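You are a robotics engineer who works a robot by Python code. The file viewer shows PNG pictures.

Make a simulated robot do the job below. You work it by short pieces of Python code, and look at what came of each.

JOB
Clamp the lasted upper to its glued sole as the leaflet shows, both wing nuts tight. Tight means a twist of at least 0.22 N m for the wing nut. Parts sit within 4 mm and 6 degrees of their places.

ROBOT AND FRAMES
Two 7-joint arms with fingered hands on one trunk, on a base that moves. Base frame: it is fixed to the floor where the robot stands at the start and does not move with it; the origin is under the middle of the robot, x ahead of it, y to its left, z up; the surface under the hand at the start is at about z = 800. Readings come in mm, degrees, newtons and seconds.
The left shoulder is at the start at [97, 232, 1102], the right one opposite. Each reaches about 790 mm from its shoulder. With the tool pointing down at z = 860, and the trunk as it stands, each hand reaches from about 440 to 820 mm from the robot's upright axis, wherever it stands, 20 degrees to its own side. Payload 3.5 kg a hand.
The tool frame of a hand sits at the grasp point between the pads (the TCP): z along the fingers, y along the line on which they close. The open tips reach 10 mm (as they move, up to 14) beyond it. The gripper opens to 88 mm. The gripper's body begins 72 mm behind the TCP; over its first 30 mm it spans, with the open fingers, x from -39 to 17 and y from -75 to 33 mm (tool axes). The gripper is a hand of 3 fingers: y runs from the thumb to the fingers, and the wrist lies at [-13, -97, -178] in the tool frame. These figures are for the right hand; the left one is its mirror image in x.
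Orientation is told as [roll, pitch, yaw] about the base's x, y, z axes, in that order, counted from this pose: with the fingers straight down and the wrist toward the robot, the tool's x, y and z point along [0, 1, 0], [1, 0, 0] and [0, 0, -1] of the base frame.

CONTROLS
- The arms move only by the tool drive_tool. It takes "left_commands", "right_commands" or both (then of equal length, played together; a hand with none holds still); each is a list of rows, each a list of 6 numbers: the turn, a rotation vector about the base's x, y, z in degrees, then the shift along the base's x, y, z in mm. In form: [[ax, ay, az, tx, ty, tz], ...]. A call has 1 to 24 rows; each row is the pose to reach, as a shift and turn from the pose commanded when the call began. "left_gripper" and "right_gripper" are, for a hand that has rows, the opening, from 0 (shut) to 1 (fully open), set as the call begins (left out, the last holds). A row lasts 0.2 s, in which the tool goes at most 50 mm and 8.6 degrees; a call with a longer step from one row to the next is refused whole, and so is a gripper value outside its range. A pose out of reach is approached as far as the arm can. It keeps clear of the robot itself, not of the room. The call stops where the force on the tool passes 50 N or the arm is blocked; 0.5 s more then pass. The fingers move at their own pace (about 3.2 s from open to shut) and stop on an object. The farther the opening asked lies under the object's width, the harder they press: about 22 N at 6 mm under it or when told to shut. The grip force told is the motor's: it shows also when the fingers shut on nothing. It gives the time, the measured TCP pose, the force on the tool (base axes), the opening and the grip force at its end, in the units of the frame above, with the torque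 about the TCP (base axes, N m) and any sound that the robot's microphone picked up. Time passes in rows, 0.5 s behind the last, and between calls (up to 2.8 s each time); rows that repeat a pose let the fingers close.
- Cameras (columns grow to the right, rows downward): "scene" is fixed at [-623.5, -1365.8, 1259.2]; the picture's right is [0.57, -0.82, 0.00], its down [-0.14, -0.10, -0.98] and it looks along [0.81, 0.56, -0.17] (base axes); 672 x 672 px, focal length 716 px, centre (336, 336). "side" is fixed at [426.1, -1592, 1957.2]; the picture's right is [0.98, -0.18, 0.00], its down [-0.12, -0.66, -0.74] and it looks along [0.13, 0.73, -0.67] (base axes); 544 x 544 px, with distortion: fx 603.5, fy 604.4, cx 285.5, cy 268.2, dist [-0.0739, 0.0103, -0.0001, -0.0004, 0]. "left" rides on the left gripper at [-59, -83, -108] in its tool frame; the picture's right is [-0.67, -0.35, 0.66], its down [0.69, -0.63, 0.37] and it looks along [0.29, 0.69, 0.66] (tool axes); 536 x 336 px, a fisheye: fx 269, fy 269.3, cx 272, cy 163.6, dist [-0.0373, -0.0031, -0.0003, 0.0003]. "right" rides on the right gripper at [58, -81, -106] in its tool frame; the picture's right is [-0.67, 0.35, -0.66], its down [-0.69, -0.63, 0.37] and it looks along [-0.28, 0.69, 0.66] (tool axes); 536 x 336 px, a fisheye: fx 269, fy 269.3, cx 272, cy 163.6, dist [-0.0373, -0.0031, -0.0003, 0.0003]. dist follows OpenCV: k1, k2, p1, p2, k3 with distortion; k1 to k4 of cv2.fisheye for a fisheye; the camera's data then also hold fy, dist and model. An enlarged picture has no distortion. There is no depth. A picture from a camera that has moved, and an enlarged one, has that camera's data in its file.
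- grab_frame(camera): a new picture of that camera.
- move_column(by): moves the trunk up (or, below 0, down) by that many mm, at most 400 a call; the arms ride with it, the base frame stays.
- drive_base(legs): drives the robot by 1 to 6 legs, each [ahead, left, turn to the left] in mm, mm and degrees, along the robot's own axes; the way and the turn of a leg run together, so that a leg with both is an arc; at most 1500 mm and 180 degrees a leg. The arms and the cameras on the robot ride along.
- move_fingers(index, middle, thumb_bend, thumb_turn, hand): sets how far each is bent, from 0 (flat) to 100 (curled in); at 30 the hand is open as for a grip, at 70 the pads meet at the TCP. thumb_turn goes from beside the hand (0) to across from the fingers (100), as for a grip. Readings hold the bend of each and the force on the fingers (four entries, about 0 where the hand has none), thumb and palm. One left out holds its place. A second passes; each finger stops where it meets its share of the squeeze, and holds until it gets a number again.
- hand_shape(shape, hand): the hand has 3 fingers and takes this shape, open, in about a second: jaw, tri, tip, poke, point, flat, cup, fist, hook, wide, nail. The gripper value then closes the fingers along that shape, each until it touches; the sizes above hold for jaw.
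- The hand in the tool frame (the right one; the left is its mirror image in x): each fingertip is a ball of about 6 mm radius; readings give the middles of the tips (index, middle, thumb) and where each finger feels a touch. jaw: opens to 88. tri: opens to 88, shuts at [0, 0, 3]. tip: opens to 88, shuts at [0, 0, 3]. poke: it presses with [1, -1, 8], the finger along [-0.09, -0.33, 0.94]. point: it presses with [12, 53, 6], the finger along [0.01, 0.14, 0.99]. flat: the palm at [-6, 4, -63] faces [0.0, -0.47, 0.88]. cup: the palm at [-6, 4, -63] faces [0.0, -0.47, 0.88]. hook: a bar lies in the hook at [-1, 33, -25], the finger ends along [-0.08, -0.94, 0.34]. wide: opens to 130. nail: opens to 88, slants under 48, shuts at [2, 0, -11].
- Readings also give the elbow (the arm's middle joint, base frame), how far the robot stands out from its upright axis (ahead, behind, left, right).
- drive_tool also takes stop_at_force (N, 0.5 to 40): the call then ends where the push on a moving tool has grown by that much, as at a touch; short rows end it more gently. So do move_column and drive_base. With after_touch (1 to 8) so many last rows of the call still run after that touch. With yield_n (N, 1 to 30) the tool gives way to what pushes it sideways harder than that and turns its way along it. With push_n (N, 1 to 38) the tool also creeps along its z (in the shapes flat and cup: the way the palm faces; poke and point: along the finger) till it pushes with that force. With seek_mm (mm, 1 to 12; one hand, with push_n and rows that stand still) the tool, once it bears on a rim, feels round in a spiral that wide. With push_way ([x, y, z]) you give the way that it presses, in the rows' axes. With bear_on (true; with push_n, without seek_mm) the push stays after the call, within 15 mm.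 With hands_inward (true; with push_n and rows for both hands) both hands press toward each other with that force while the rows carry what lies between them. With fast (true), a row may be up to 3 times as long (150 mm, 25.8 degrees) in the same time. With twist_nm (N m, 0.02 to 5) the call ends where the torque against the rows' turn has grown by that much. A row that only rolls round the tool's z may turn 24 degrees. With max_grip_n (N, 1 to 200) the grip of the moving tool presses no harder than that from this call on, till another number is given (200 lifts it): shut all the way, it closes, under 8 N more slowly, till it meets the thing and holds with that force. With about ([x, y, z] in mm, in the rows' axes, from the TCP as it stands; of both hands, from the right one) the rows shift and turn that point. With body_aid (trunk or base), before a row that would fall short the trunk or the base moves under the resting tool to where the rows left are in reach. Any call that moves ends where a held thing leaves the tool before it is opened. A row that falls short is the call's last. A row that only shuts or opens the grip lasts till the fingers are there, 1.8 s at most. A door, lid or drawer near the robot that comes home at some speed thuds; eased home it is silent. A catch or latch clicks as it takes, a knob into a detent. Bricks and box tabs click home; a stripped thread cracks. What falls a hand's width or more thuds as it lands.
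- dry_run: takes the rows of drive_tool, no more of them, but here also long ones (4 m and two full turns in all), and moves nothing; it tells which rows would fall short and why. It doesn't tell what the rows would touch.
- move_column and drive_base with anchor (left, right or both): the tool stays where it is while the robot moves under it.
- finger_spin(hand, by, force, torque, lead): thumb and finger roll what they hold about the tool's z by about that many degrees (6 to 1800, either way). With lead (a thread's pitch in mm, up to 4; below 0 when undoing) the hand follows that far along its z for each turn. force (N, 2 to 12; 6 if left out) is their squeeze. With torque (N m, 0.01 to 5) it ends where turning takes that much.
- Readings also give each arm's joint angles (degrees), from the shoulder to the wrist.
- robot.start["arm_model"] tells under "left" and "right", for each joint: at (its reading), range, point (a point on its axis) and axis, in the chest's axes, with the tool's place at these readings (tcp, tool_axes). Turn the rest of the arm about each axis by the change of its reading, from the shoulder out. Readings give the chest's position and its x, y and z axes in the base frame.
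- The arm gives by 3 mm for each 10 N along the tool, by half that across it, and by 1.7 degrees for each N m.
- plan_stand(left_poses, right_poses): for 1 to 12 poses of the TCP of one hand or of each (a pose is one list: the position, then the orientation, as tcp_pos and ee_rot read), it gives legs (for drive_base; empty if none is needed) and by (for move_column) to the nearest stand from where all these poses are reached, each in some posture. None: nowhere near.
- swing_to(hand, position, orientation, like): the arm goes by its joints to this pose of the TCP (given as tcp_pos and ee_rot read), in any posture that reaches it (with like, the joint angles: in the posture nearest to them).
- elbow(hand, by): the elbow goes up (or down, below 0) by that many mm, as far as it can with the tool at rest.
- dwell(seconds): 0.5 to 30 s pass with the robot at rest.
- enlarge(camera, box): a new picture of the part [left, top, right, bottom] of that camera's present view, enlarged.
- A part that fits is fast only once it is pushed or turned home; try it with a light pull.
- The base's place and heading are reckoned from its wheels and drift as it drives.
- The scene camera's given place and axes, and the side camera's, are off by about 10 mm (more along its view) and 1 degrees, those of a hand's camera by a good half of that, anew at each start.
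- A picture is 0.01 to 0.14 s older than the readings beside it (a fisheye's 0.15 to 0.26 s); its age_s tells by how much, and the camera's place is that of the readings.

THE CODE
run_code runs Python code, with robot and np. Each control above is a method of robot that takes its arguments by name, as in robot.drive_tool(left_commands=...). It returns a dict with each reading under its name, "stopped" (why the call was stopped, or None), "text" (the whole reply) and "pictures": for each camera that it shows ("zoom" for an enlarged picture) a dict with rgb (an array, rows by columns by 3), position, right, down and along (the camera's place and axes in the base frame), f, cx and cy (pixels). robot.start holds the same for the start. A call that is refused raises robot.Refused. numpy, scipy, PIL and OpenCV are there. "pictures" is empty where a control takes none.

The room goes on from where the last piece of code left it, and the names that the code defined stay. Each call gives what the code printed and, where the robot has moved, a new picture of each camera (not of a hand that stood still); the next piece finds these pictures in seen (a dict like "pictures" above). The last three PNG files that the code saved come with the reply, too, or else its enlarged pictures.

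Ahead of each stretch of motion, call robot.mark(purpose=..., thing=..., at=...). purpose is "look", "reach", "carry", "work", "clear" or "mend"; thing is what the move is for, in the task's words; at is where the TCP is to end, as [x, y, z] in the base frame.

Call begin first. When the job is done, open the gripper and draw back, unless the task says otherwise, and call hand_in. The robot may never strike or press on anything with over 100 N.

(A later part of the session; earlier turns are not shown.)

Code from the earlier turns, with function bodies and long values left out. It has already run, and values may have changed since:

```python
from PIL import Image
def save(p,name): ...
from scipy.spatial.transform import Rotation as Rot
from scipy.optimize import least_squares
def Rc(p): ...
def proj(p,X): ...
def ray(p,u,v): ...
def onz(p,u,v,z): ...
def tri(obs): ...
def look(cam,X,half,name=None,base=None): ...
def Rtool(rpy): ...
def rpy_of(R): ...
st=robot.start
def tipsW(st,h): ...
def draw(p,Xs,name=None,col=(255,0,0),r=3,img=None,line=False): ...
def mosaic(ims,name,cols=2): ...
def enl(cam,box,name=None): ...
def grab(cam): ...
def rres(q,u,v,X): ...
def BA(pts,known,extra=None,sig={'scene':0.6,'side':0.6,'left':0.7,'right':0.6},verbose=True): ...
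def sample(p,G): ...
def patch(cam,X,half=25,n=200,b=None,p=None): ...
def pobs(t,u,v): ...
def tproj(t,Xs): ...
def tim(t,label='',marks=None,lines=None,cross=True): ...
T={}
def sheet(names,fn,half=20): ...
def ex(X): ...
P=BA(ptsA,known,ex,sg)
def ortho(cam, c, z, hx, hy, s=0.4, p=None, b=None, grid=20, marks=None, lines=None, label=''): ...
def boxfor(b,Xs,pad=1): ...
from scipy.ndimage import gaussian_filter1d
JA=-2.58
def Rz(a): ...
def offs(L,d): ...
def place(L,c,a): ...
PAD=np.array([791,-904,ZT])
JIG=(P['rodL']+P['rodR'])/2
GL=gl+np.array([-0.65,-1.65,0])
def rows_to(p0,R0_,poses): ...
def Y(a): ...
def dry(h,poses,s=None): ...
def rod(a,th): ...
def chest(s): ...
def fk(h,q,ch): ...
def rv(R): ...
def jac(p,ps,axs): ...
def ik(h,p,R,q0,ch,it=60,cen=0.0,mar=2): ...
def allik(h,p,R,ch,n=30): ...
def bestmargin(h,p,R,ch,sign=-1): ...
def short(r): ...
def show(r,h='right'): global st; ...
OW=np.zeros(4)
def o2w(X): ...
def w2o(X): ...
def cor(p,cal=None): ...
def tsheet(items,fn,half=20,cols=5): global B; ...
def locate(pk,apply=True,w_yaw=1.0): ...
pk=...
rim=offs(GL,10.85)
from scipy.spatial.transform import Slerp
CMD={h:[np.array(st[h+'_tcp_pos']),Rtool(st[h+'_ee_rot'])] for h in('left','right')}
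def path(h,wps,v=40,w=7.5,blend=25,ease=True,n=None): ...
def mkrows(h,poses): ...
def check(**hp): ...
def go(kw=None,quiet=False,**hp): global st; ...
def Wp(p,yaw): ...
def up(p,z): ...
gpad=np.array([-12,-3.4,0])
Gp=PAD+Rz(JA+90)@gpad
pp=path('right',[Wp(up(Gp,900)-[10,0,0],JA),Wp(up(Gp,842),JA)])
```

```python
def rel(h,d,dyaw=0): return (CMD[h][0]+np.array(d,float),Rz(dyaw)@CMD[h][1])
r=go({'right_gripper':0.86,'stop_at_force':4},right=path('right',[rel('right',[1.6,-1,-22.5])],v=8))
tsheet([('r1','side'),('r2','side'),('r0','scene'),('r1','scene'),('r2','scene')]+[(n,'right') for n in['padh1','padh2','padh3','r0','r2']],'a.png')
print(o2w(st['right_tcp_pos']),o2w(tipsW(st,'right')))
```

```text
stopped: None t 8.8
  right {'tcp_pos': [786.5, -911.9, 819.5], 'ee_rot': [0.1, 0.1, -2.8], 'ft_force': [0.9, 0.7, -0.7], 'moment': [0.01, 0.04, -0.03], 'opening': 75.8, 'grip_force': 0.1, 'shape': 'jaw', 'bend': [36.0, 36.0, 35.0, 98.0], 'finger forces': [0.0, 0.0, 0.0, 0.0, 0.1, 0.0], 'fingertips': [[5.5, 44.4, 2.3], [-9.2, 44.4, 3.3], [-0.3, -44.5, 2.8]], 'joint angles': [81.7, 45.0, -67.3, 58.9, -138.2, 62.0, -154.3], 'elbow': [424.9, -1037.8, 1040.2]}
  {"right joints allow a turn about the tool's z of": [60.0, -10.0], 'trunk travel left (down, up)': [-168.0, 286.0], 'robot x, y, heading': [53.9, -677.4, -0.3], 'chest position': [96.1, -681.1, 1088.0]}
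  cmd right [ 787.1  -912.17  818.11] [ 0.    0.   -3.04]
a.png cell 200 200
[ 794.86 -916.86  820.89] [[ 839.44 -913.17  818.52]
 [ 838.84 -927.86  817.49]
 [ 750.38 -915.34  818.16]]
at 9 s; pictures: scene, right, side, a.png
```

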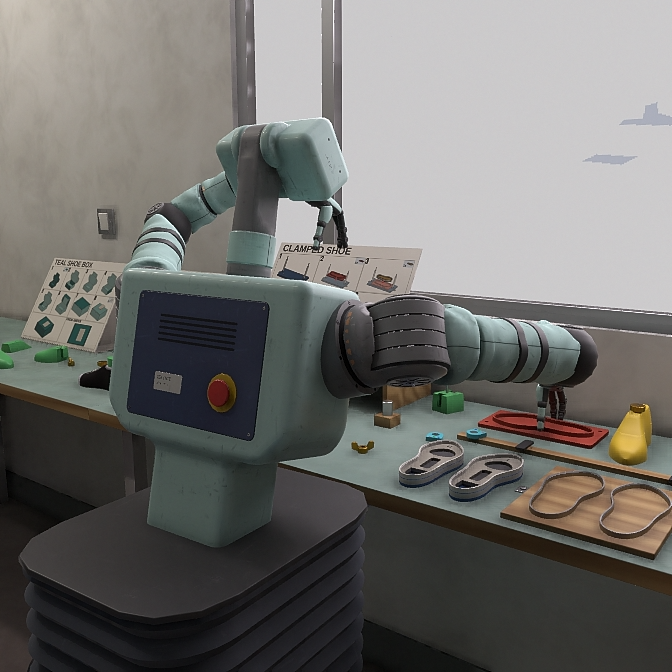

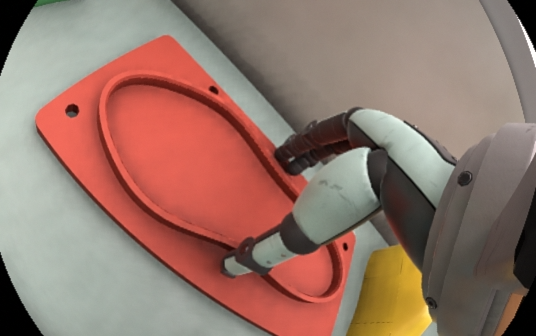

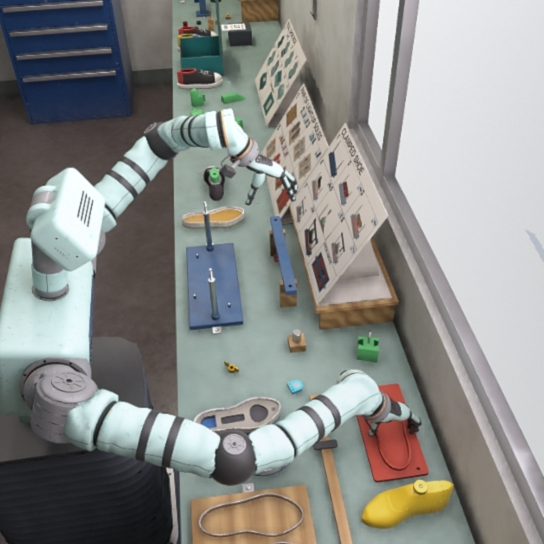

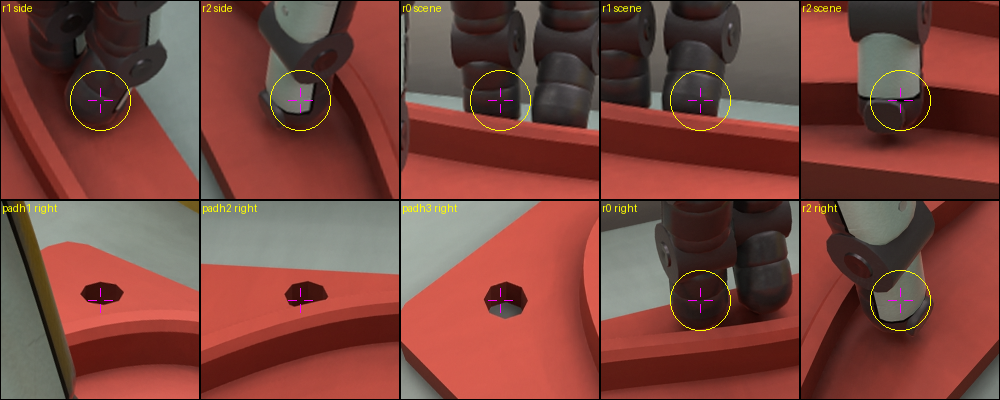

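```python
p=rel('right',[0,0,-1.2])
r=go({'right_gripper':0.0},right=[p,p,p,p])
tsheet([('r1','side'),('r2','side'),('r0','scene'),('r1','scene'),('r2','scene')]+[(n,'right') for n in['padh1','padh2','padh3','r0','r2']],'a.png')
print(o2w(st['right_tcp_pos']),o2w(tipsW(st,'right')))
```

```text
stopped: None t 10.1
  right {'tcp_pos': [787.2, -912.7, 819.4], 'ee_rot': [0.1, 0.0, -2.8], 'ft_force': [0.1, 0.1, 1.6], 'mean force': [0.15, -0.07, 0.8], 'moment': [0.0, -0.01, 0.0], 'opening': 65.4, 'grip_force': 21.6, 'shape': 'jaw', 'bend': [43.0, 44.0, 38.0, 99.0], 'finger forces': [13.5, 5.8, 0.0, 0.0, 19.8, 0.1], 'fingertips': [[4.7, 36.4, 2.7], [-8.4, 34.5, 2.6], [0.2, -40.1, 3.1]], 'touch': [[5.1, 32.7, 3.2], [-8.8, 32.2, 4.4], [0.2, -35.8, 1.8]], 'joint angles': [81.6, 44.8, -67.3, 58.5, -138.2, 61.8, -154.3], 'elbow': [424.0, -1037.0, 1037.8]}
  {"right joints allow a turn about the tool's z of": [60.0, -10.0], 'trunk travel left (down, up)': [-168.0, 286.0], 'robot x, y, heading': [53.9, -677.4, -0.3], 'chest position': [95.6, -681.2, 1088.0]}
  cmd right [ 787.1  -912.17  816.91] [ 0.    0.   -3.04]
a.png cell 200 200
[ 795.56 -917.66  820.79] [[ 832.13 -914.44  818.09]
 [ 829.69 -927.45  818.17]
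 [ 755.51 -915.82  817.69]]
at 10 s; pictures: scene, right, side, a.png
```

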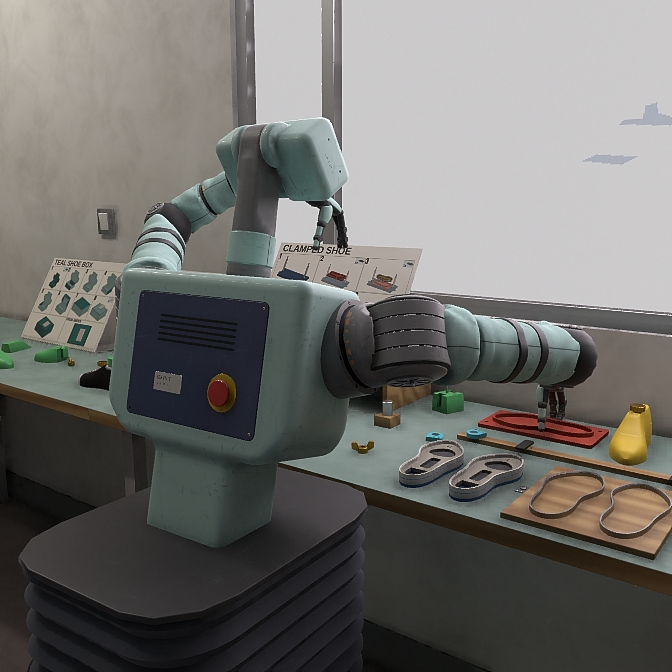

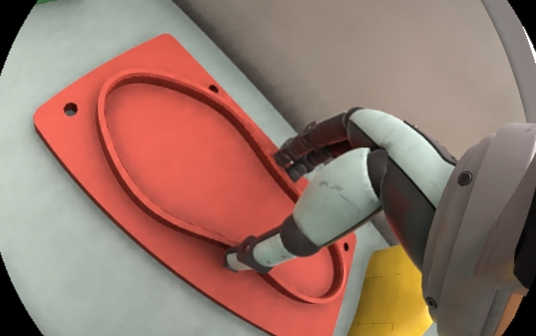

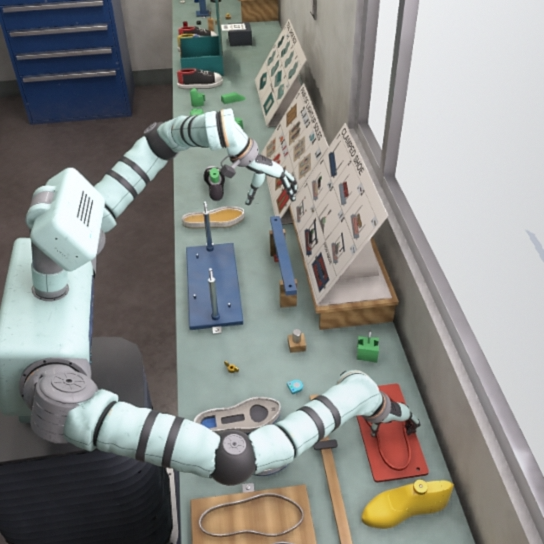

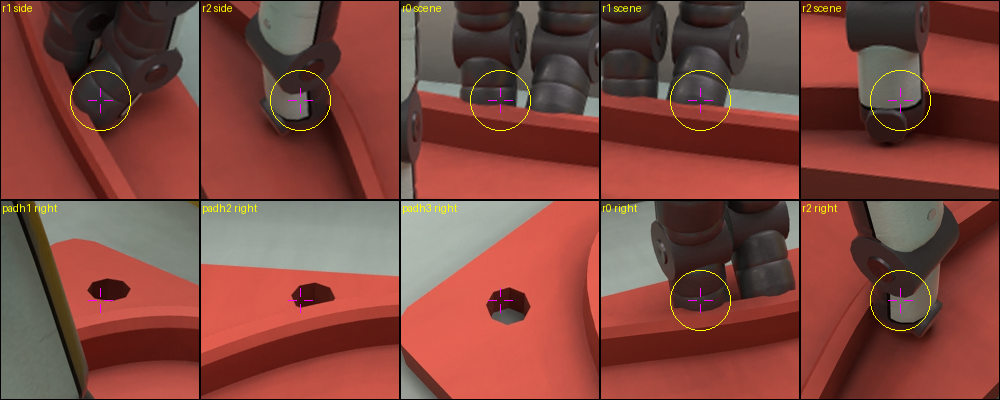

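```python
pre=grab('right')
robot.mark(purpose="carry",thing="red sole pad",at=[457,-352,836])
r=go(right=path('right',[rel('right',[0,0,35])],v=12))
post=grab('right')
mosaic([pre,post,tim(patch('scene',[791,-904,840],140,536),cross=False),tim(patch('side',[791,-904,840],140,536),cross=False)],'a.png')
```

```text
stopped: None t 11.4
  right {'tcp_pos': [784.7, -912.9, 853.5], 'ee_rot': [0.0, 0.1, -2.8], 'ft_force': [0.0, -0.8, -3.7], 'moment': [-0.03, -0.02, 0.04], 'opening': 63.8, 'grip_force': 21.6, 'shape': 'jaw', 'bend': [43.0, 44.0, 40.0, 99.0], 'finger forces': [14.2, 7.2, 0.0, 0.1, 20.5, 0.0], 'fingertips': [[4.8, 35.5, 3.0], [-8.4, 34.5, 2.6], [0.2, -40.1, 3.1]], 'touch': [[4.5, 33.4, 3.6], [-8.6, 32.6, 4.3], [-0.1, -35.8, 2.1]], 'joint angles': [84.9, 47.4, -67.8, 61.6, -137.0, 65.7, -155.4], 'elbow': [422.9, -1044.1, 1057.3]}
  {"right joints allow a turn about the tool's z of": [60.0, -10.0], 'trunk travel left (down, up)': [-168.0, 286.0], 'robot x, y, heading': [53.9, -677.4, -0.3], 'chest position': [96.5, -681.3, 1088.0]}
  cmd right [ 787.1  -912.17  851.91] [ 0.    0.   -3.04]
a.png cell 536 536
at 11 s; pictures: scene, right, side, a.png
```

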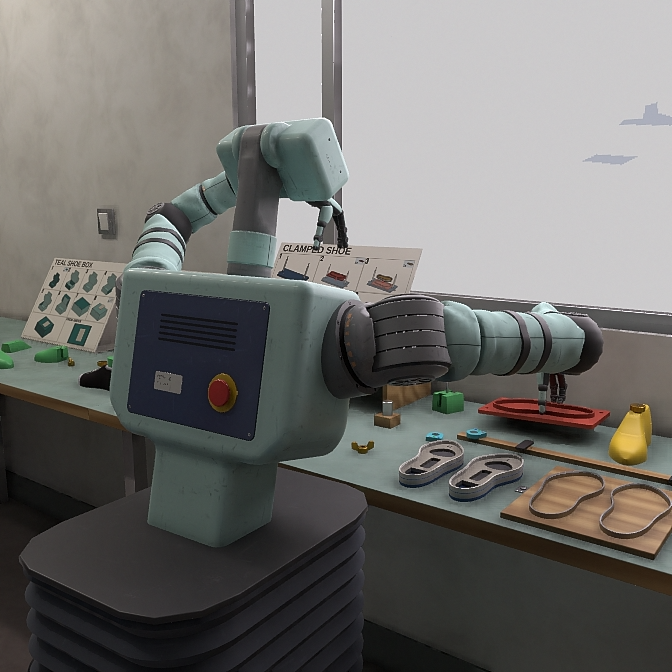

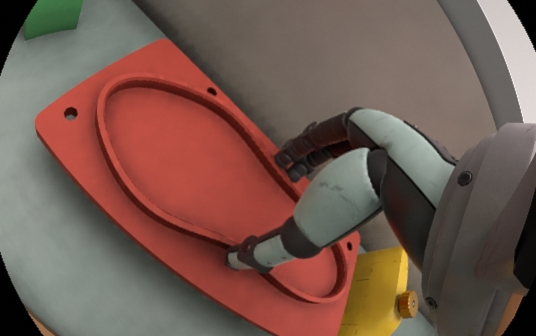

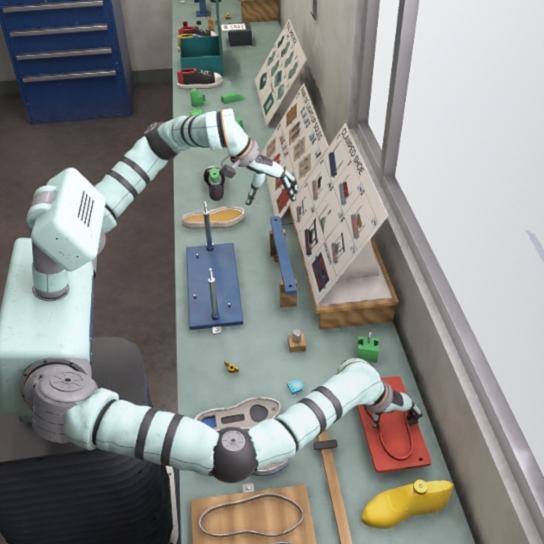

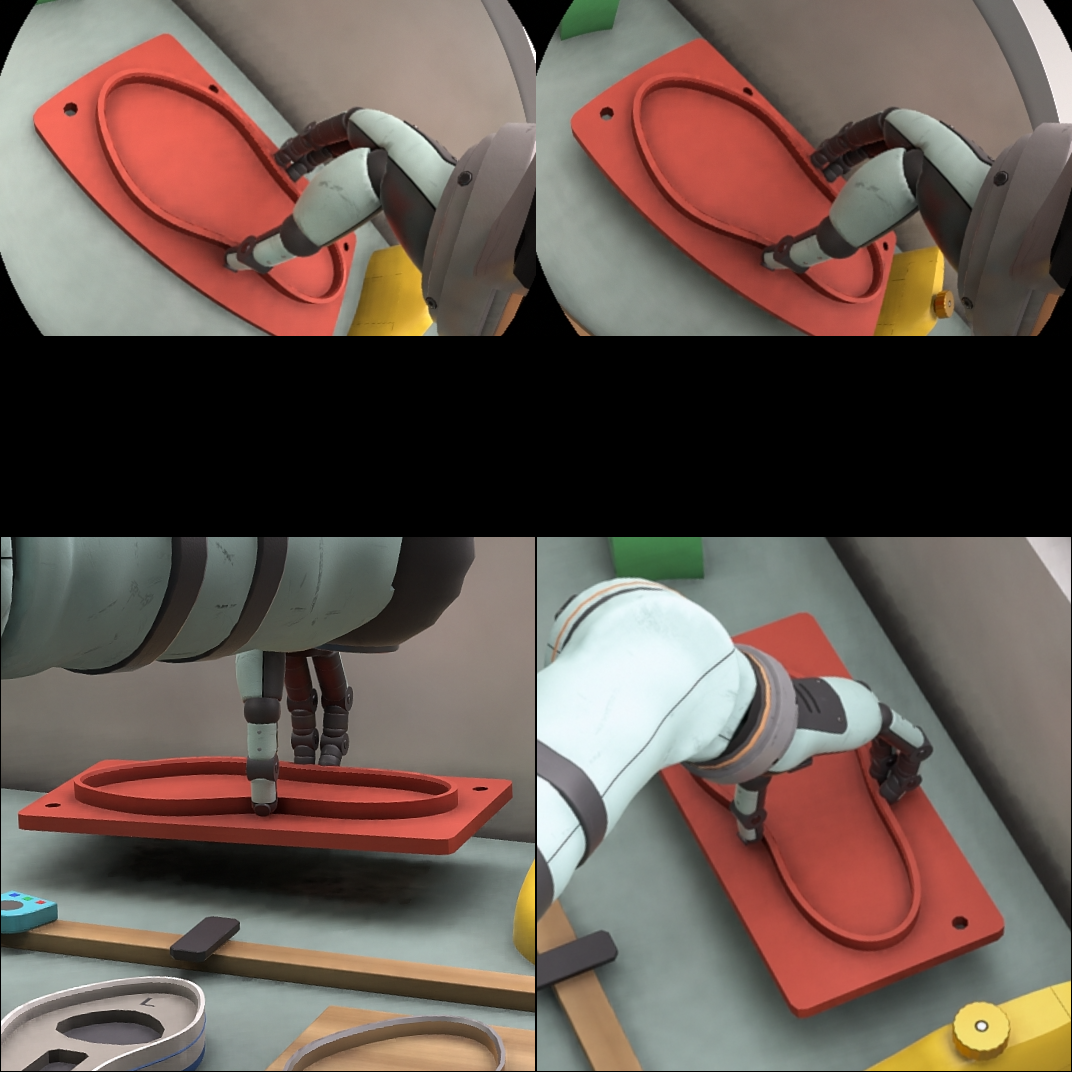

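```python
def baseW(): 
    b=st['robot x, y, heading'];return o2w([b[0],b[1],0])[:2],b[2]+OW[3]
print(baseW())
def dryB(bW,seq,lseq=None):
    sh=np.append(baseW()[0]-np.array(bW),0)
    kw={'right_commands':mkrows('right',[Wp(np.array(p)+sh,y) for p,y in seq])}
    if lseq: kw['left_commands']=mkrows('left',[Wp(np.array(p)+sh,y) for p,y in (lseq+[lseq[-1]]*24)[:len(seq)]])
    return [l[:230] for l in robot.dry_run(**kw)['text'].split('\n') if 'fingertips' not in l]
for bW in [(35,-50),(35,-100),(10,-50),(60,-120)]:
    seq=[([bW[0]+620,bW[1]-250,960],-40),([bW[0]+520,-330,1020],-110),([457,-352,1030],-182.6),([457,-352,836],-182.6),([457,-352,1020],-182.6),([480,-80,1020],-92.6),([480,-80,820],-92.6),([480,-80,1020],-92.6),([457,-352,1020],-182.6),([457,-352,845],-182.6),([457,-352,1020],-182.6),([480,-120,1020],-92),([517,110,940],-2.6),([517,110,830],-2.6),([517,110,940],-2.6),([480,-120,1030],-92),([457,-352,1030],-182.6),([457,-352,865],-182.6)]
    try:
        print(bW,dryB(bW,seq[:14]),dryB(bW,seq[:14],[([590,400,1100],0)]))
    except robot.Refused as e: print(e)
Image.new('RGB',(8,8)).save('a.png')
```

```text
(array([  60.38, -688.31]), np.float64(0.16440149801979947))
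(35, -50) ['right hand would fall short: row 3, 4, 5, 6, 9, 10, 11, 12 (row 3: joint 7 at its end (1 is at the shoulder); short by 54.0 mm and 154.0 degrees; another posture of the arm reaches the last pose; with body_aid the robot looks for '] ['right hand would fall short: row 3, 4, 5, 6, 9, 10, 11, 12 (row 3: joint 7 at its end (1 is at the shoulder); short by 54.0 mm and 154.0 degrees; another posture of the arm reaches the last pose; with body_aid the robot looks for ']
(35, -100) ['right hand would fall short: row 3, 4, 5, 6, 9, 10, 11, 12, 13 (row 3: joint 7 at its end (1 is at the shoulder); short by 51.0 mm and 145.0 degrees; another posture of the arm reaches the last pose; with body_aid the robot looks '] ['right hand would fall short: row 3, 4, 5, 6, 9, 10, 11, 12, 13 (row 3: joint 7 at its end (1 is at the shoulder); short by 51.0 mm and 145.0 degrees; another posture of the arm reaches the last pose; with body_aid the robot looks ']
(10, -50) ['right hand would fall short: row 3, 4, 5, 6, 9, 10, 11, 12 (row 3: joint 7 at its end (1 is at the shoulder); short by 41.0 mm and 155.0 degrees; another posture of the arm reaches the last pose; with body_aid the robot looks for '] ['right hand would fall short: row 3, 4, 5, 6, 9, 10, 11, 12 (row 3: joint 7 at its end (1 is at the shoulder); short by 41.0 mm and 154.0 degrees; another posture of the arm reaches the last pose; with body_aid the robot looks for ']
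(60, -120) ['right hand would fall short: row 3, 4, 5, 6, 9, 10, 11, 12, 13, 14 (row 3: joint 7 at its end (1 is at the shoulder); short by 61.0 mm and 142.0 degrees; no clear posture reaches the last pose from here; it does with the base 71.0'] ['right hand would fall short: row 3, 4, 5, 6, 7, 9, 10, 11, 12, 13, 14 (row 3: joint 7 at its end (1 is at the shoulder); short by 61.0 mm and 142.0 degrees; no clear posture reaches the last pose from here; it does with the base 7']
at 11 s; pictures: scene, side, a.png
```

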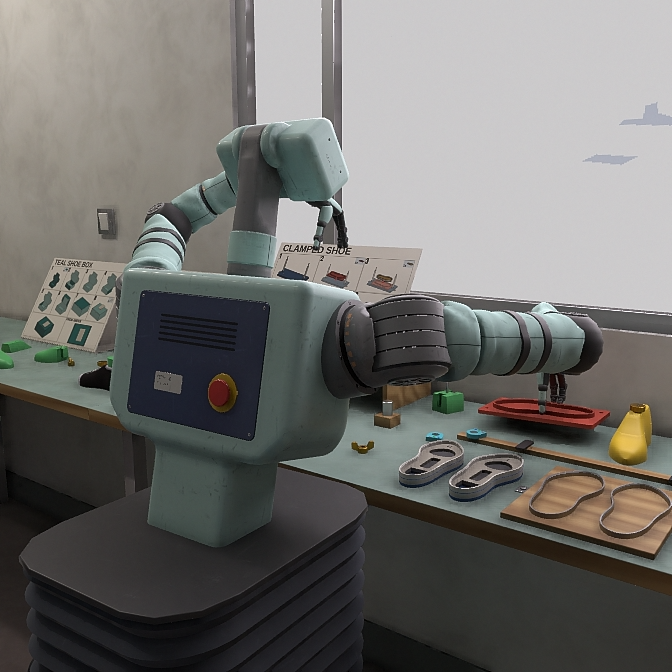

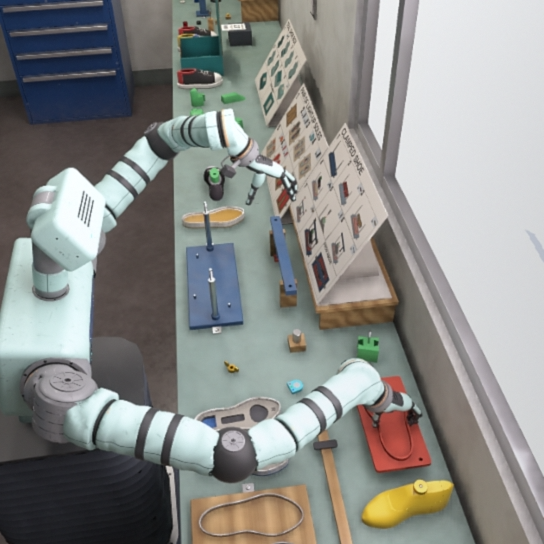

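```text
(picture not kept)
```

```python
def rows_to(p0,R0_,poses):
    out=[];prev=np.zeros(3)
    for p,R in poses:
        v=Rot.from_matrix(R@R0_.T).as_rotvec(degrees=True);n=np.linalg.norm(v)
        if n>1e-6:
            alt=v/n*(n-360)
            if np.linalg.norm(alt-prev)<np.linalg.norm(v-prev): v=alt
        prev=v;out.append(list(v)+list(np.array(p)-p0))
    return out
for bW in [(35,-50),(35,-100),(10,-50),(60,-70)]:
    seq=[([bW[0]+620,bW[1]-250,960],-40),([bW[0]+520,-330,1020],-110),([457,-352,1030],-182.6),([457,-352,836],-182.6),([457,-352,1020],-182.6),([480,-80,1020],-92.6),([480,-80,820],-92.6),([480,-80,1020],-92.6),([457,-352,1020],-182.6),([457,-352,845],-182.6),([457,-352,1020],-182.6),([480,-120,1020],-92),([517,110,940],-2.6),([517,110,830],-2.6),([517,110,940],-2.6),([480,-120,1030],-92),([457,-352,1030],-182.6),([457,-352,865],-182.6)]
    try:
        print(bW,dryB(bW,seq[:16]),dryB(bW,seq[:16],[([590,400,1100],0)]))
    except robot.Refused as e: print(e)
Image.new('RGB',(8,8)).save('a.png')
```

```text
(35, -50) ['every row is in reach'] ['every row is in reach']
(35, -100) ['every row is in reach'] ['every row is in reach']
(10, -50) ['every row is in reach'] ['every row is in reach']
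(60, -70) ['every row is in reach'] ['every row is in reach']
at 11 s; pictures: scene, side, a.png
```

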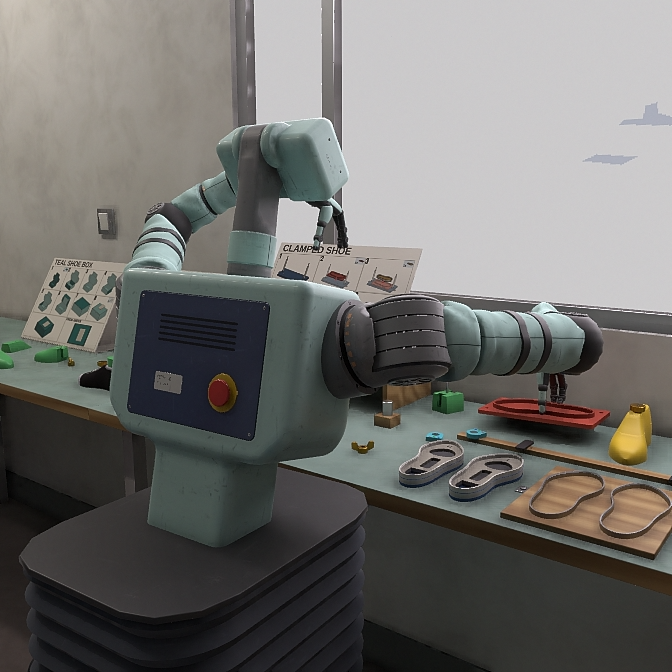

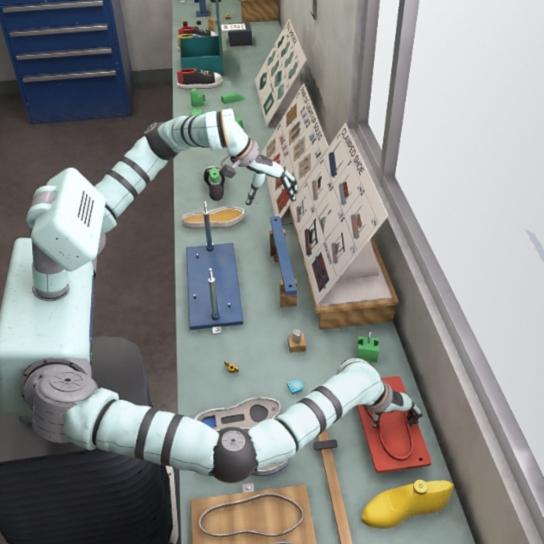

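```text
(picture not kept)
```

```python
pp=path('right',[Wp([765,-918,940],-14),Wp([600,-940,1015],-98),Wp([478,-965,1032],JA-180)],v=40,w=8.0,n=24)
print(max(np.degrees(np.linalg.norm(rv(pp[i+1][1]@pp[i][1].T))) for i in range(23)))
if check(right=pp):
    r=go(right=pp)
    save(grab('right'),'a.png')
```

```text
8.128701442084788
24 rows; every row is in reach
right fingertips at the last pose, as now bent (base frame): [[432.0, -960.0, 1028.0], [433.0, -947.0, 1028.0], [508.0, -960.0, 1028.0]]
stopped: None t 16.8
  right {'tcp_pos': [468.9, -958.3, 1031.5], 'ee_rot': [0.1, 0.0, 177.1], 'ft_force': [0.5, -0.8, -2.4], 'moment': [0.06, 0.0, 0.0], 'opening': 63.9, 'grip_force': 22.2, 'shape': 'jaw', 'bend': [43.0, 44.0, 40.0, 99.0], 'finger forces': [14.1, 7.3, 0.0, 0.0, 20.6, 0.0], 'fingertips': [[4.8, 35.5, 3.0], [-8.4, 34.5, 2.6], [0.2, -40.1, 3.1]], 'touch': [[5.6, 32.9, 3.4], [-10.8, 32.2, 3.8], [0.5, -36.0, 1.4]], 'joint angles': [121.2, 77.8, -98.4, 99.6, -96.3, 143.5, -6.9], 'elbow': [332.4, -1122.9, 1224.5]}
  {"right joints allow a turn about the tool's z of": [140.0, -200.0], 'trunk travel left (down, up)': [-168.0, 286.0], 'robot x, y, heading': [53.9, -677.4, -0.3], 'chest position': [96.9, -681.1, 1087.8]}
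  cmd right [ 469.26 -957.47 1030.61] [  0.     0.   176.96]
at 17 s; pictures: scene, right, side, a.png
```

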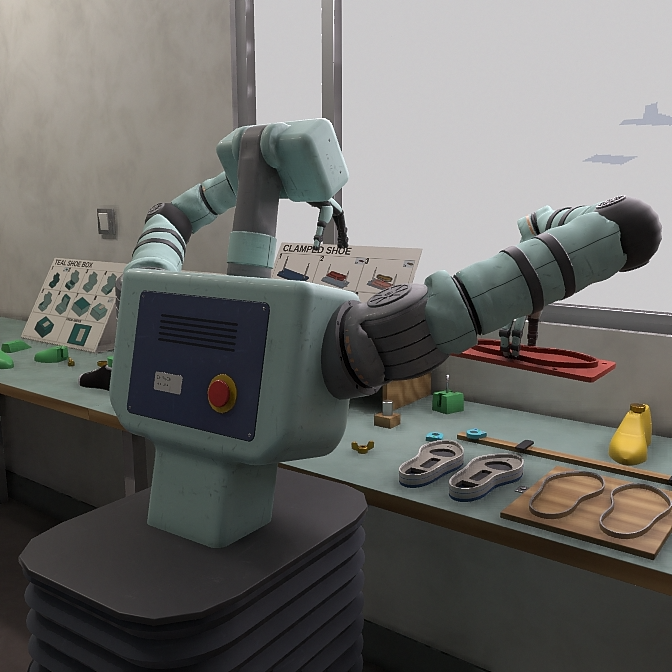

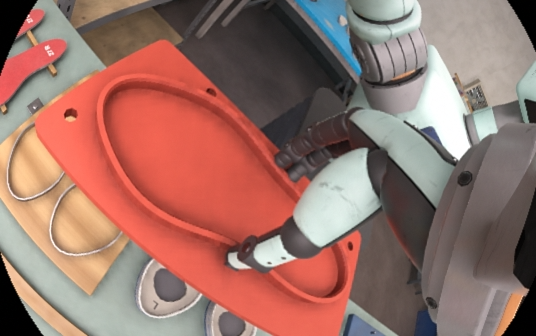

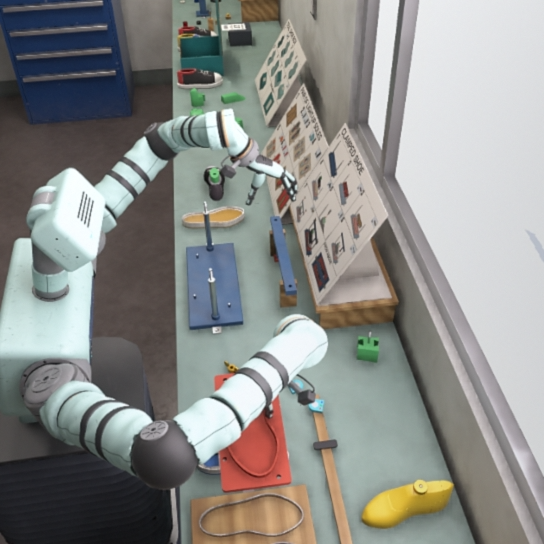

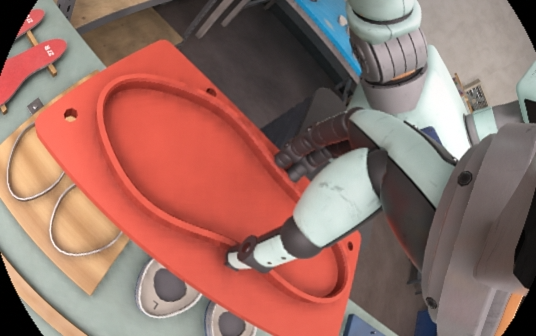

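```python
def drive(legs):
    r=robot.drive_base(legs=legs);show(r,'both')
    for h in CMD: CMD[h]=[np.array(r[h+'_tcp_pos']),Rtool(r[h+'_ee_rot'])]
    return r
r=drive([[-19,615,0]])
tsheet([('r0','side'),('r2','side'),('r0','scene'),('r1','scene'),('r2','scene'),('l0','side'),('l2','side'),('l1','scene'),('l2','scene'),('rodR','right'),('nutR','right')]+[(n,'left') for n in['lasthole','knurl','barL','leaf2BL']],'a.png')
```

```text
stopped: None t 20.4
  left {'tcp_pos': [590.0, 94.7, 1172.0], 'ee_rot': [0.1, 0.2, -1.2], 'ft_force': [-0.1, -1.2, 0.3], 'moment': [0.01, 0.0, -0.01], 'opening': 87.6, 'grip_force': 0.1, 'shape': 'jaw', 'bend': [30.0, 30.0, 30.0, 97.0], 'finger forces': [0.1, 0.0, 0.1, 0.0, 0.0, 0.0], 'fingertips': [[-4.4, 49.1, 2.4], [9.2, 50.4, 2.5], [0.2, -49.7, 1.1]], 'joint angles': [113.1, 67.8, -55.1, 98.7, 124.0, -120.4, 96.8], 'elbow': [367.3, 331.6, 1216.5]}
  right {'tcp_pos': [451.6, -358.8, 1031.5], 'ee_rot': [-0.1, -0.2, 176.1], 'ft_force': [-0.7, 0.5, -3.0], 'moment': [0.04, 0.03, -0.03], 'opening': 63.7, 'grip_force': 21.4, 'shape': 'jaw', 'bend': [43.0, 44.0, 40.0, 99.0], 'finger forces': [14.9, 7.3, 0.0, 0.0, 20.8, 0.0], 'fingertips': [[5.6, 36.0, 3.0], [-10.5, 34.7, 3.1], [0.2, -40.1, 3.1]], 'touch': [[6.2, 33.5, 2.4], [-9.9, 32.2, 3.8], [0.1, -36.0, 1.9]], 'joint angles': [121.3, 77.8, -98.4, 99.7, -96.4, 143.6, -7.0], 'elbow': [312.9, -520.8, 1223.8]}
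  {'trunk travel left (down, up)': [-168.0, 286.0], 'robot x, y, heading': [46.5, -72.2, -1.1], 'chest position': [84.8, -74.3, 1087.7]}
a.png cell 200 200
at 20 s; pictures: scene, right, left, side, a.png
```

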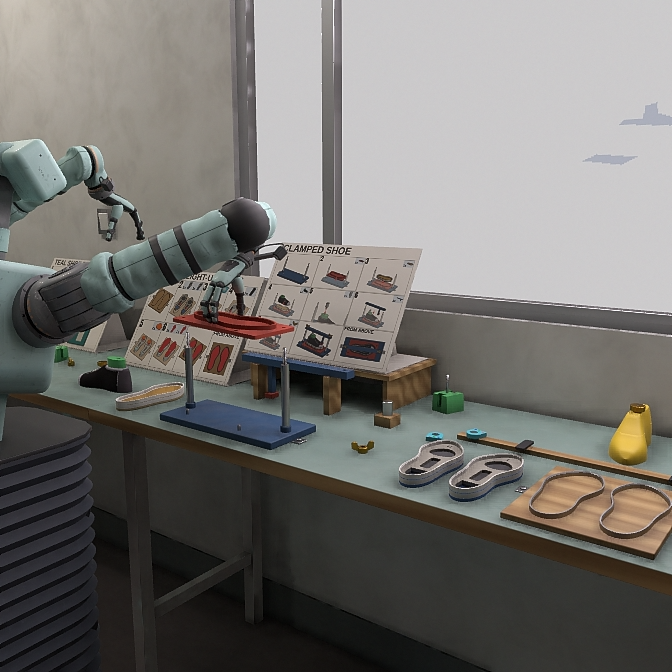

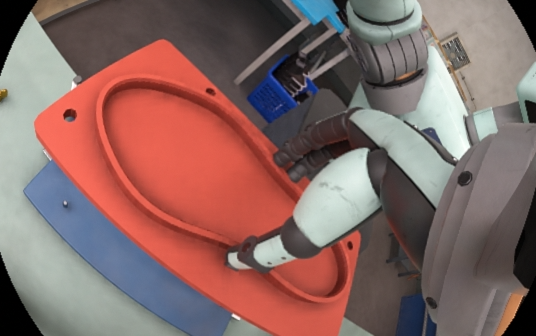

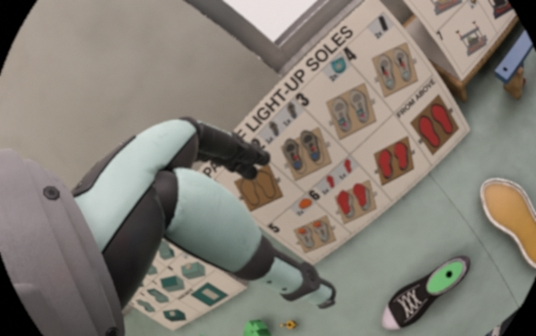

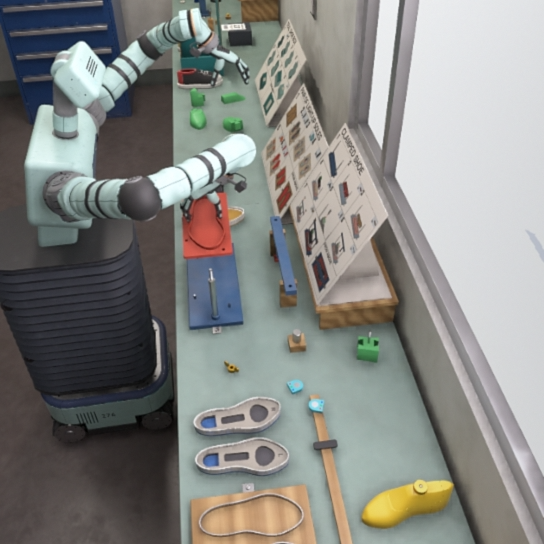

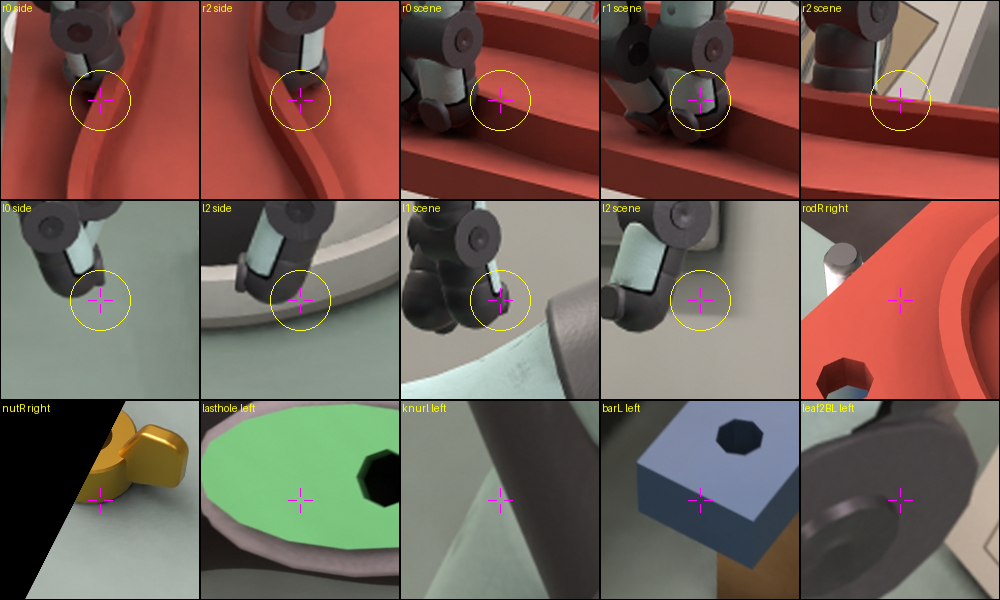

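```python
locate({('r0','side'):(88,72),('r2','side'):(92,66),('r0','scene'):(45,104),('l0','side'):(71,70),('l2','side'):(70,77),('l1','scene'):(31,103),('l2','scene'):(32,102),('rodR','right'):(42,53),('lasthole','left'):(185,78),('barL','left'):(140,37)},True,.3)
HL=np.array([(P[n]-JIG)@Rz(JA-90) for n in('p1','p2','p3')]);HL[:,2]=8.0;print(HL)
tcp=o2w(st['right_tcp_pos']);yw=st['right_ee_rot'][2]+OW[3]
for i in range(3): P['h%d_'%(i+1)]=tcp+Rz(yw+90)@(HL[i]-gpad-[0,0,18.5])
tsheet([(n,c) for c in('side','scene','right') for n in('h1_','h2_','h3_')]+[('p3','right'),('rodR','right'),('nutL','left')],'a.png',cols=3)
```

```text
OW [ 3.85  8.36 -0.59  0.93] res [2.64 0.99 0.53 1.17 0.6  1.02 1.11 0.67 1.36 1.26] tcpW [ 585.77  104.46 1171.41] [ 454.78 -351.24 1030.91]
[[-104.75  -38.15    8.  ]
 [  60.11  -51.14    8.  ]
 [ 105.16   37.87    8.  ]]
a.png cell 200 200
at 20 s; pictures: a.png
```

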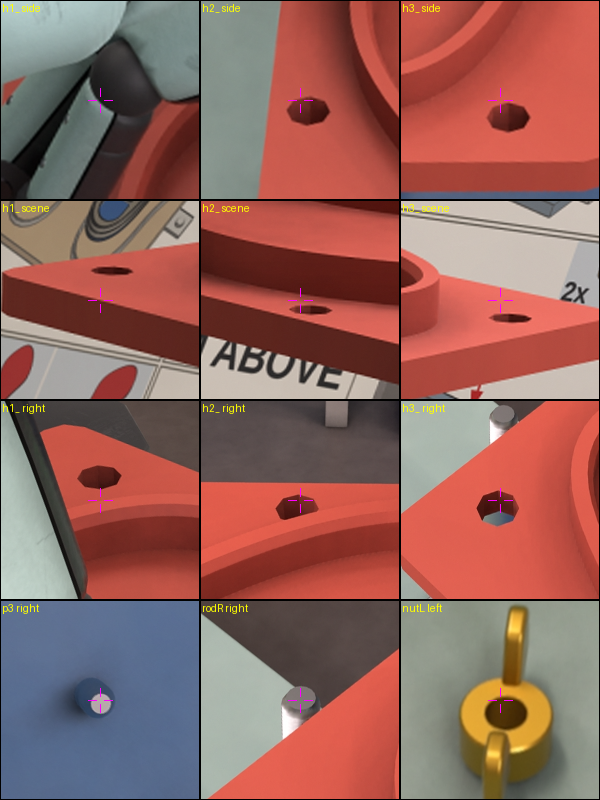

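```python
def fitpose(obs,p0,R0_,wr=0.05,wp=0.02):
    # obs: (tile,(u,v),local point,weight)
    O=[(pobs(t,*uv),np.array(L,float),w) for t,uv,L,w in obs]
    def f(x):
        R=Rot.from_rotvec(x[3:],degrees=True).as_matrix()@R0_
        return np.concatenate([rres(cor(p),u,v,p0+x[:3]+R@L)[0]*w for (p,u,v),L,w in O]+[x[3:]*wr,x[:3]*wp])
    s=least_squares(f,np.zeros(6));R=Rot.from_rotvec(s.x[3:],degrees=True).as_matrix()@R0_
    print('pos',p0+s.x[:3],'rot off',s.x[3:],'res',np.linalg.norm(s.fun[:-6].reshape(-1,3),axis=1)/[o[2] for o in O])
    return p0+s.x[:3],R
def carry(h,obj,tgt):
    dR=tgt[1]@obj[1].T
    pW=np.array(tgt[0])+dR@(o2w(CMD[h][0])-obj[0]);Rw=Rz(OW[3])
    return (w2o(pW),Rw.T@dR@Rw@CMD[h][1])
RJ=Rz(JA-90)
obj=fitpose([(T['h2_','side'],(108,111),HL[1],1),(T['h3_','side'],(108.5,117),HL[2],1),(T['h1_','scene'],(112,71),HL[0],1),(T['h2_','scene'],(110.5,110),HL[1],1),(T['h3_','scene'],(110.5,118),HL[2],1),
(T['h1_','right'],(99.5,77),HL[0],.3),(T['h2_','right'],(97.5,108),HL[1],.3),(T['h3_','right'],(98,109.5),HL[2],.3)],up(JIG,1012),RJ)
print(JIG)
pp=path('right',[carry('right',obj,(up(JIG,990),RJ)),carry('right',obj,(up(JIG,838),RJ))],v=25)
q=np.array(st['right_joint angles'])
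for p,R in pp: q,e,ps=ik('right',p,R,q,chest(st))
print(q,e,ps[3:])
if check(right=pp): r=go({'stop_at_force':8} if 0 else None,right=pp)
for i in range(3): P['h%d_'%(i+1)]=up(JIG,838)+RJ@HL[i]
tsheet([(n,c) for c in('side','scene','right') for n in('h1_','h2_','h3_')],'a.png',cols=3)
```

```text
pos [ 459.3  -364.36 1013.56] rot off [ 2.69 -0.42 -0.45] res [0.1  0.14 0.14 0.18 0.16 0.95 1.19 1.61]
[ 460.34 -364.82  817.4 ]
[ 97.47  70.06 -96.87 100.49 -95.21 115.72   8.82] 0.0006462377182184077 [[ 351.71 -519.75 1138.47]
 [ 430.78 -476.02 1106.32]
 [ 552.07 -343.74 1031.53]
 [ 518.58 -343.71  988.  ]]
9 rows; every row is in reach
right fingertips at the last pose, as now bent (base frame): [[415.0, -359.0, 852.0], [417.0, -345.0, 851.0], [491.0, -359.0, 852.0]]
stopped: None t 22.6
  right {'tcp_pos': [451.0, -357.7, 854.8], 'ee_rot': [2.7, -0.4, 176.5], 'ft_force': [0.5, 0.5, -3.3], 'moment': [0.02, 0.02, 0.01], 'opening': 63.7, 'grip_force': 22.0, 'shape': 'jaw', 'bend': [43.0, 44.0, 40.0, 99.0], 'finger forces': [14.8, 7.2, 0.0, 0.1, 20.7, 0.0], 'fingertips': [[5.6, 36.0, 3.0], [-10.5, 34.7, 3.1], [0.2, -40.1, 3.1]], 'touch': [[5.4, 33.2, 3.3], [-9.9, 31.9, 4.8], [0.5, -35.9, 2.1]], 'joint angles': [96.7, 70.8, -95.6, 101.9, -95.7, 115.8, 10.0], 'elbow': [346.5, -524.3, 1139.4]}
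  {"right joints allow a turn about the tool's z of": [130.0, -160.0], 'trunk travel left (down, up)': [-168.0, 286.0], 'robot x, y, heading': [46.6, -72.4, -1.1], 'chest position': [84.1, -73.6, 1086.6]}
  cmd right [ 452.66 -358.51  855.34] [  2.61  -0.49 176.53]
a.png cell 200 200
at 23 s; pictures: scene, right, side, a.png
```

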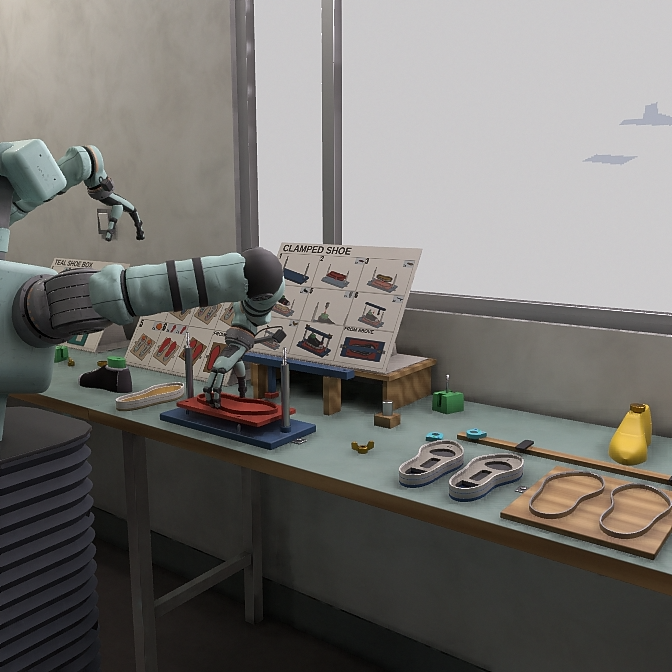

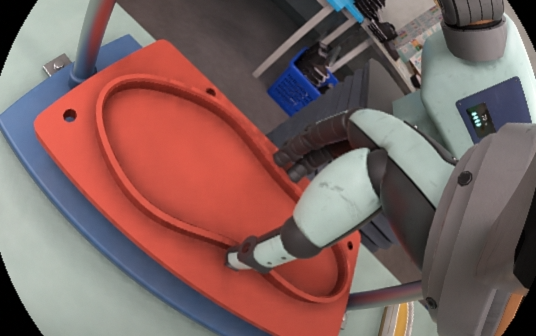

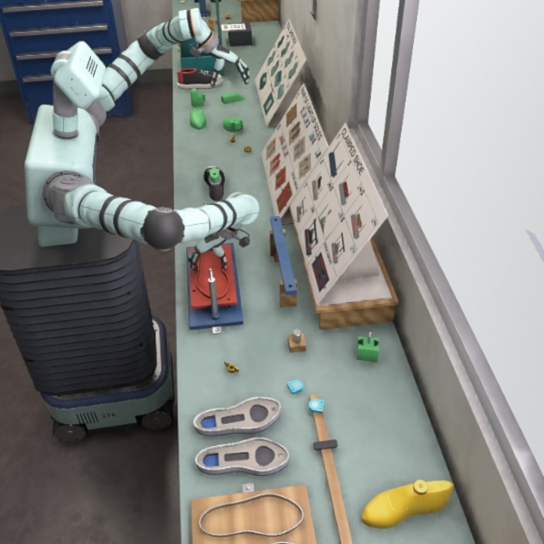

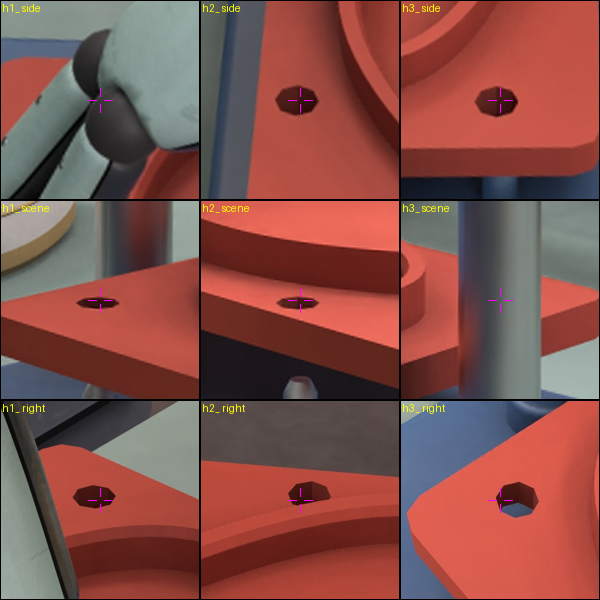

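```python
obj=fitpose([(T['h2_','side'],(97,100.5),HL[1],1),(T['h3_','side'],(96.5,101.5),HL[2],1),(T['h1_','scene'],(98,103),HL[0],1),(T['h2_','scene'],(98,103),HL[1],1)],up(JIG,838),RJ,wr=.3)
pp=path('right',[carry('right',obj,(up(JIG,832),RJ)),carry('right',obj,(up(JIG,815.5),RJ))],v=4,blend=0)
r=go({'stop_at_force':6},right=pp)
for i in range(3): P['h%d_'%(i+1)]=JIG+RJ@HL[i]
tsheet([(n,c) for c in('side','scene','right') for n in('h1_','h2_','h3_')],'a.png',cols=3)
```

```text
pos [ 459.78 -364.76  837.51] rot off [-0.04  0.02 -0.06] res [0.12 0.04 0.01 0.13]
stopped: None t 24.3
  right {'tcp_pos': [452.1, -357.3, 833.3], 'ee_rot': [2.7, -0.4, 176.5], 'ft_force': [1.3, 0.1, 2.1], 'moment': [0.06, 0.13, 0.06], 'opening': 62.5, 'grip_force': 22.2, 'shape': 'jaw', 'bend': [43.0, 44.0, 41.0, 99.0], 'finger forces': [13.7, 9.9, 0.0, 0.0, 21.1, 0.0], 'fingertips': [[5.6, 36.0, 3.0], [-8.8, 35.6, 2.9], [1.3, -39.5, 3.1]], 'touch': [[6.4, 32.7, 2.6], [-10.1, 32.1, 6.6], [1.2, -36.1, 2.3]], 'joint angles': [94.3, 69.4, -95.7, 100.8, -96.1, 113.3, 10.7], 'elbow': [349.8, -521.6, 1128.5]}
  {"right joints allow a turn about the tool's z of": [120.0, -150.0], 'trunk travel left (down, up)': [-168.0, 286.0], 'robot x, y, heading': [46.6, -72.4, -1.1], 'chest position': [83.8, -73.4, 1086.7]}
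  cmd right [ 453.19 -358.6   833.33] [  2.56  -0.48 176.59]
a.png cell 200 200
at 24 s; pictures: scene, right, side, a.png
```

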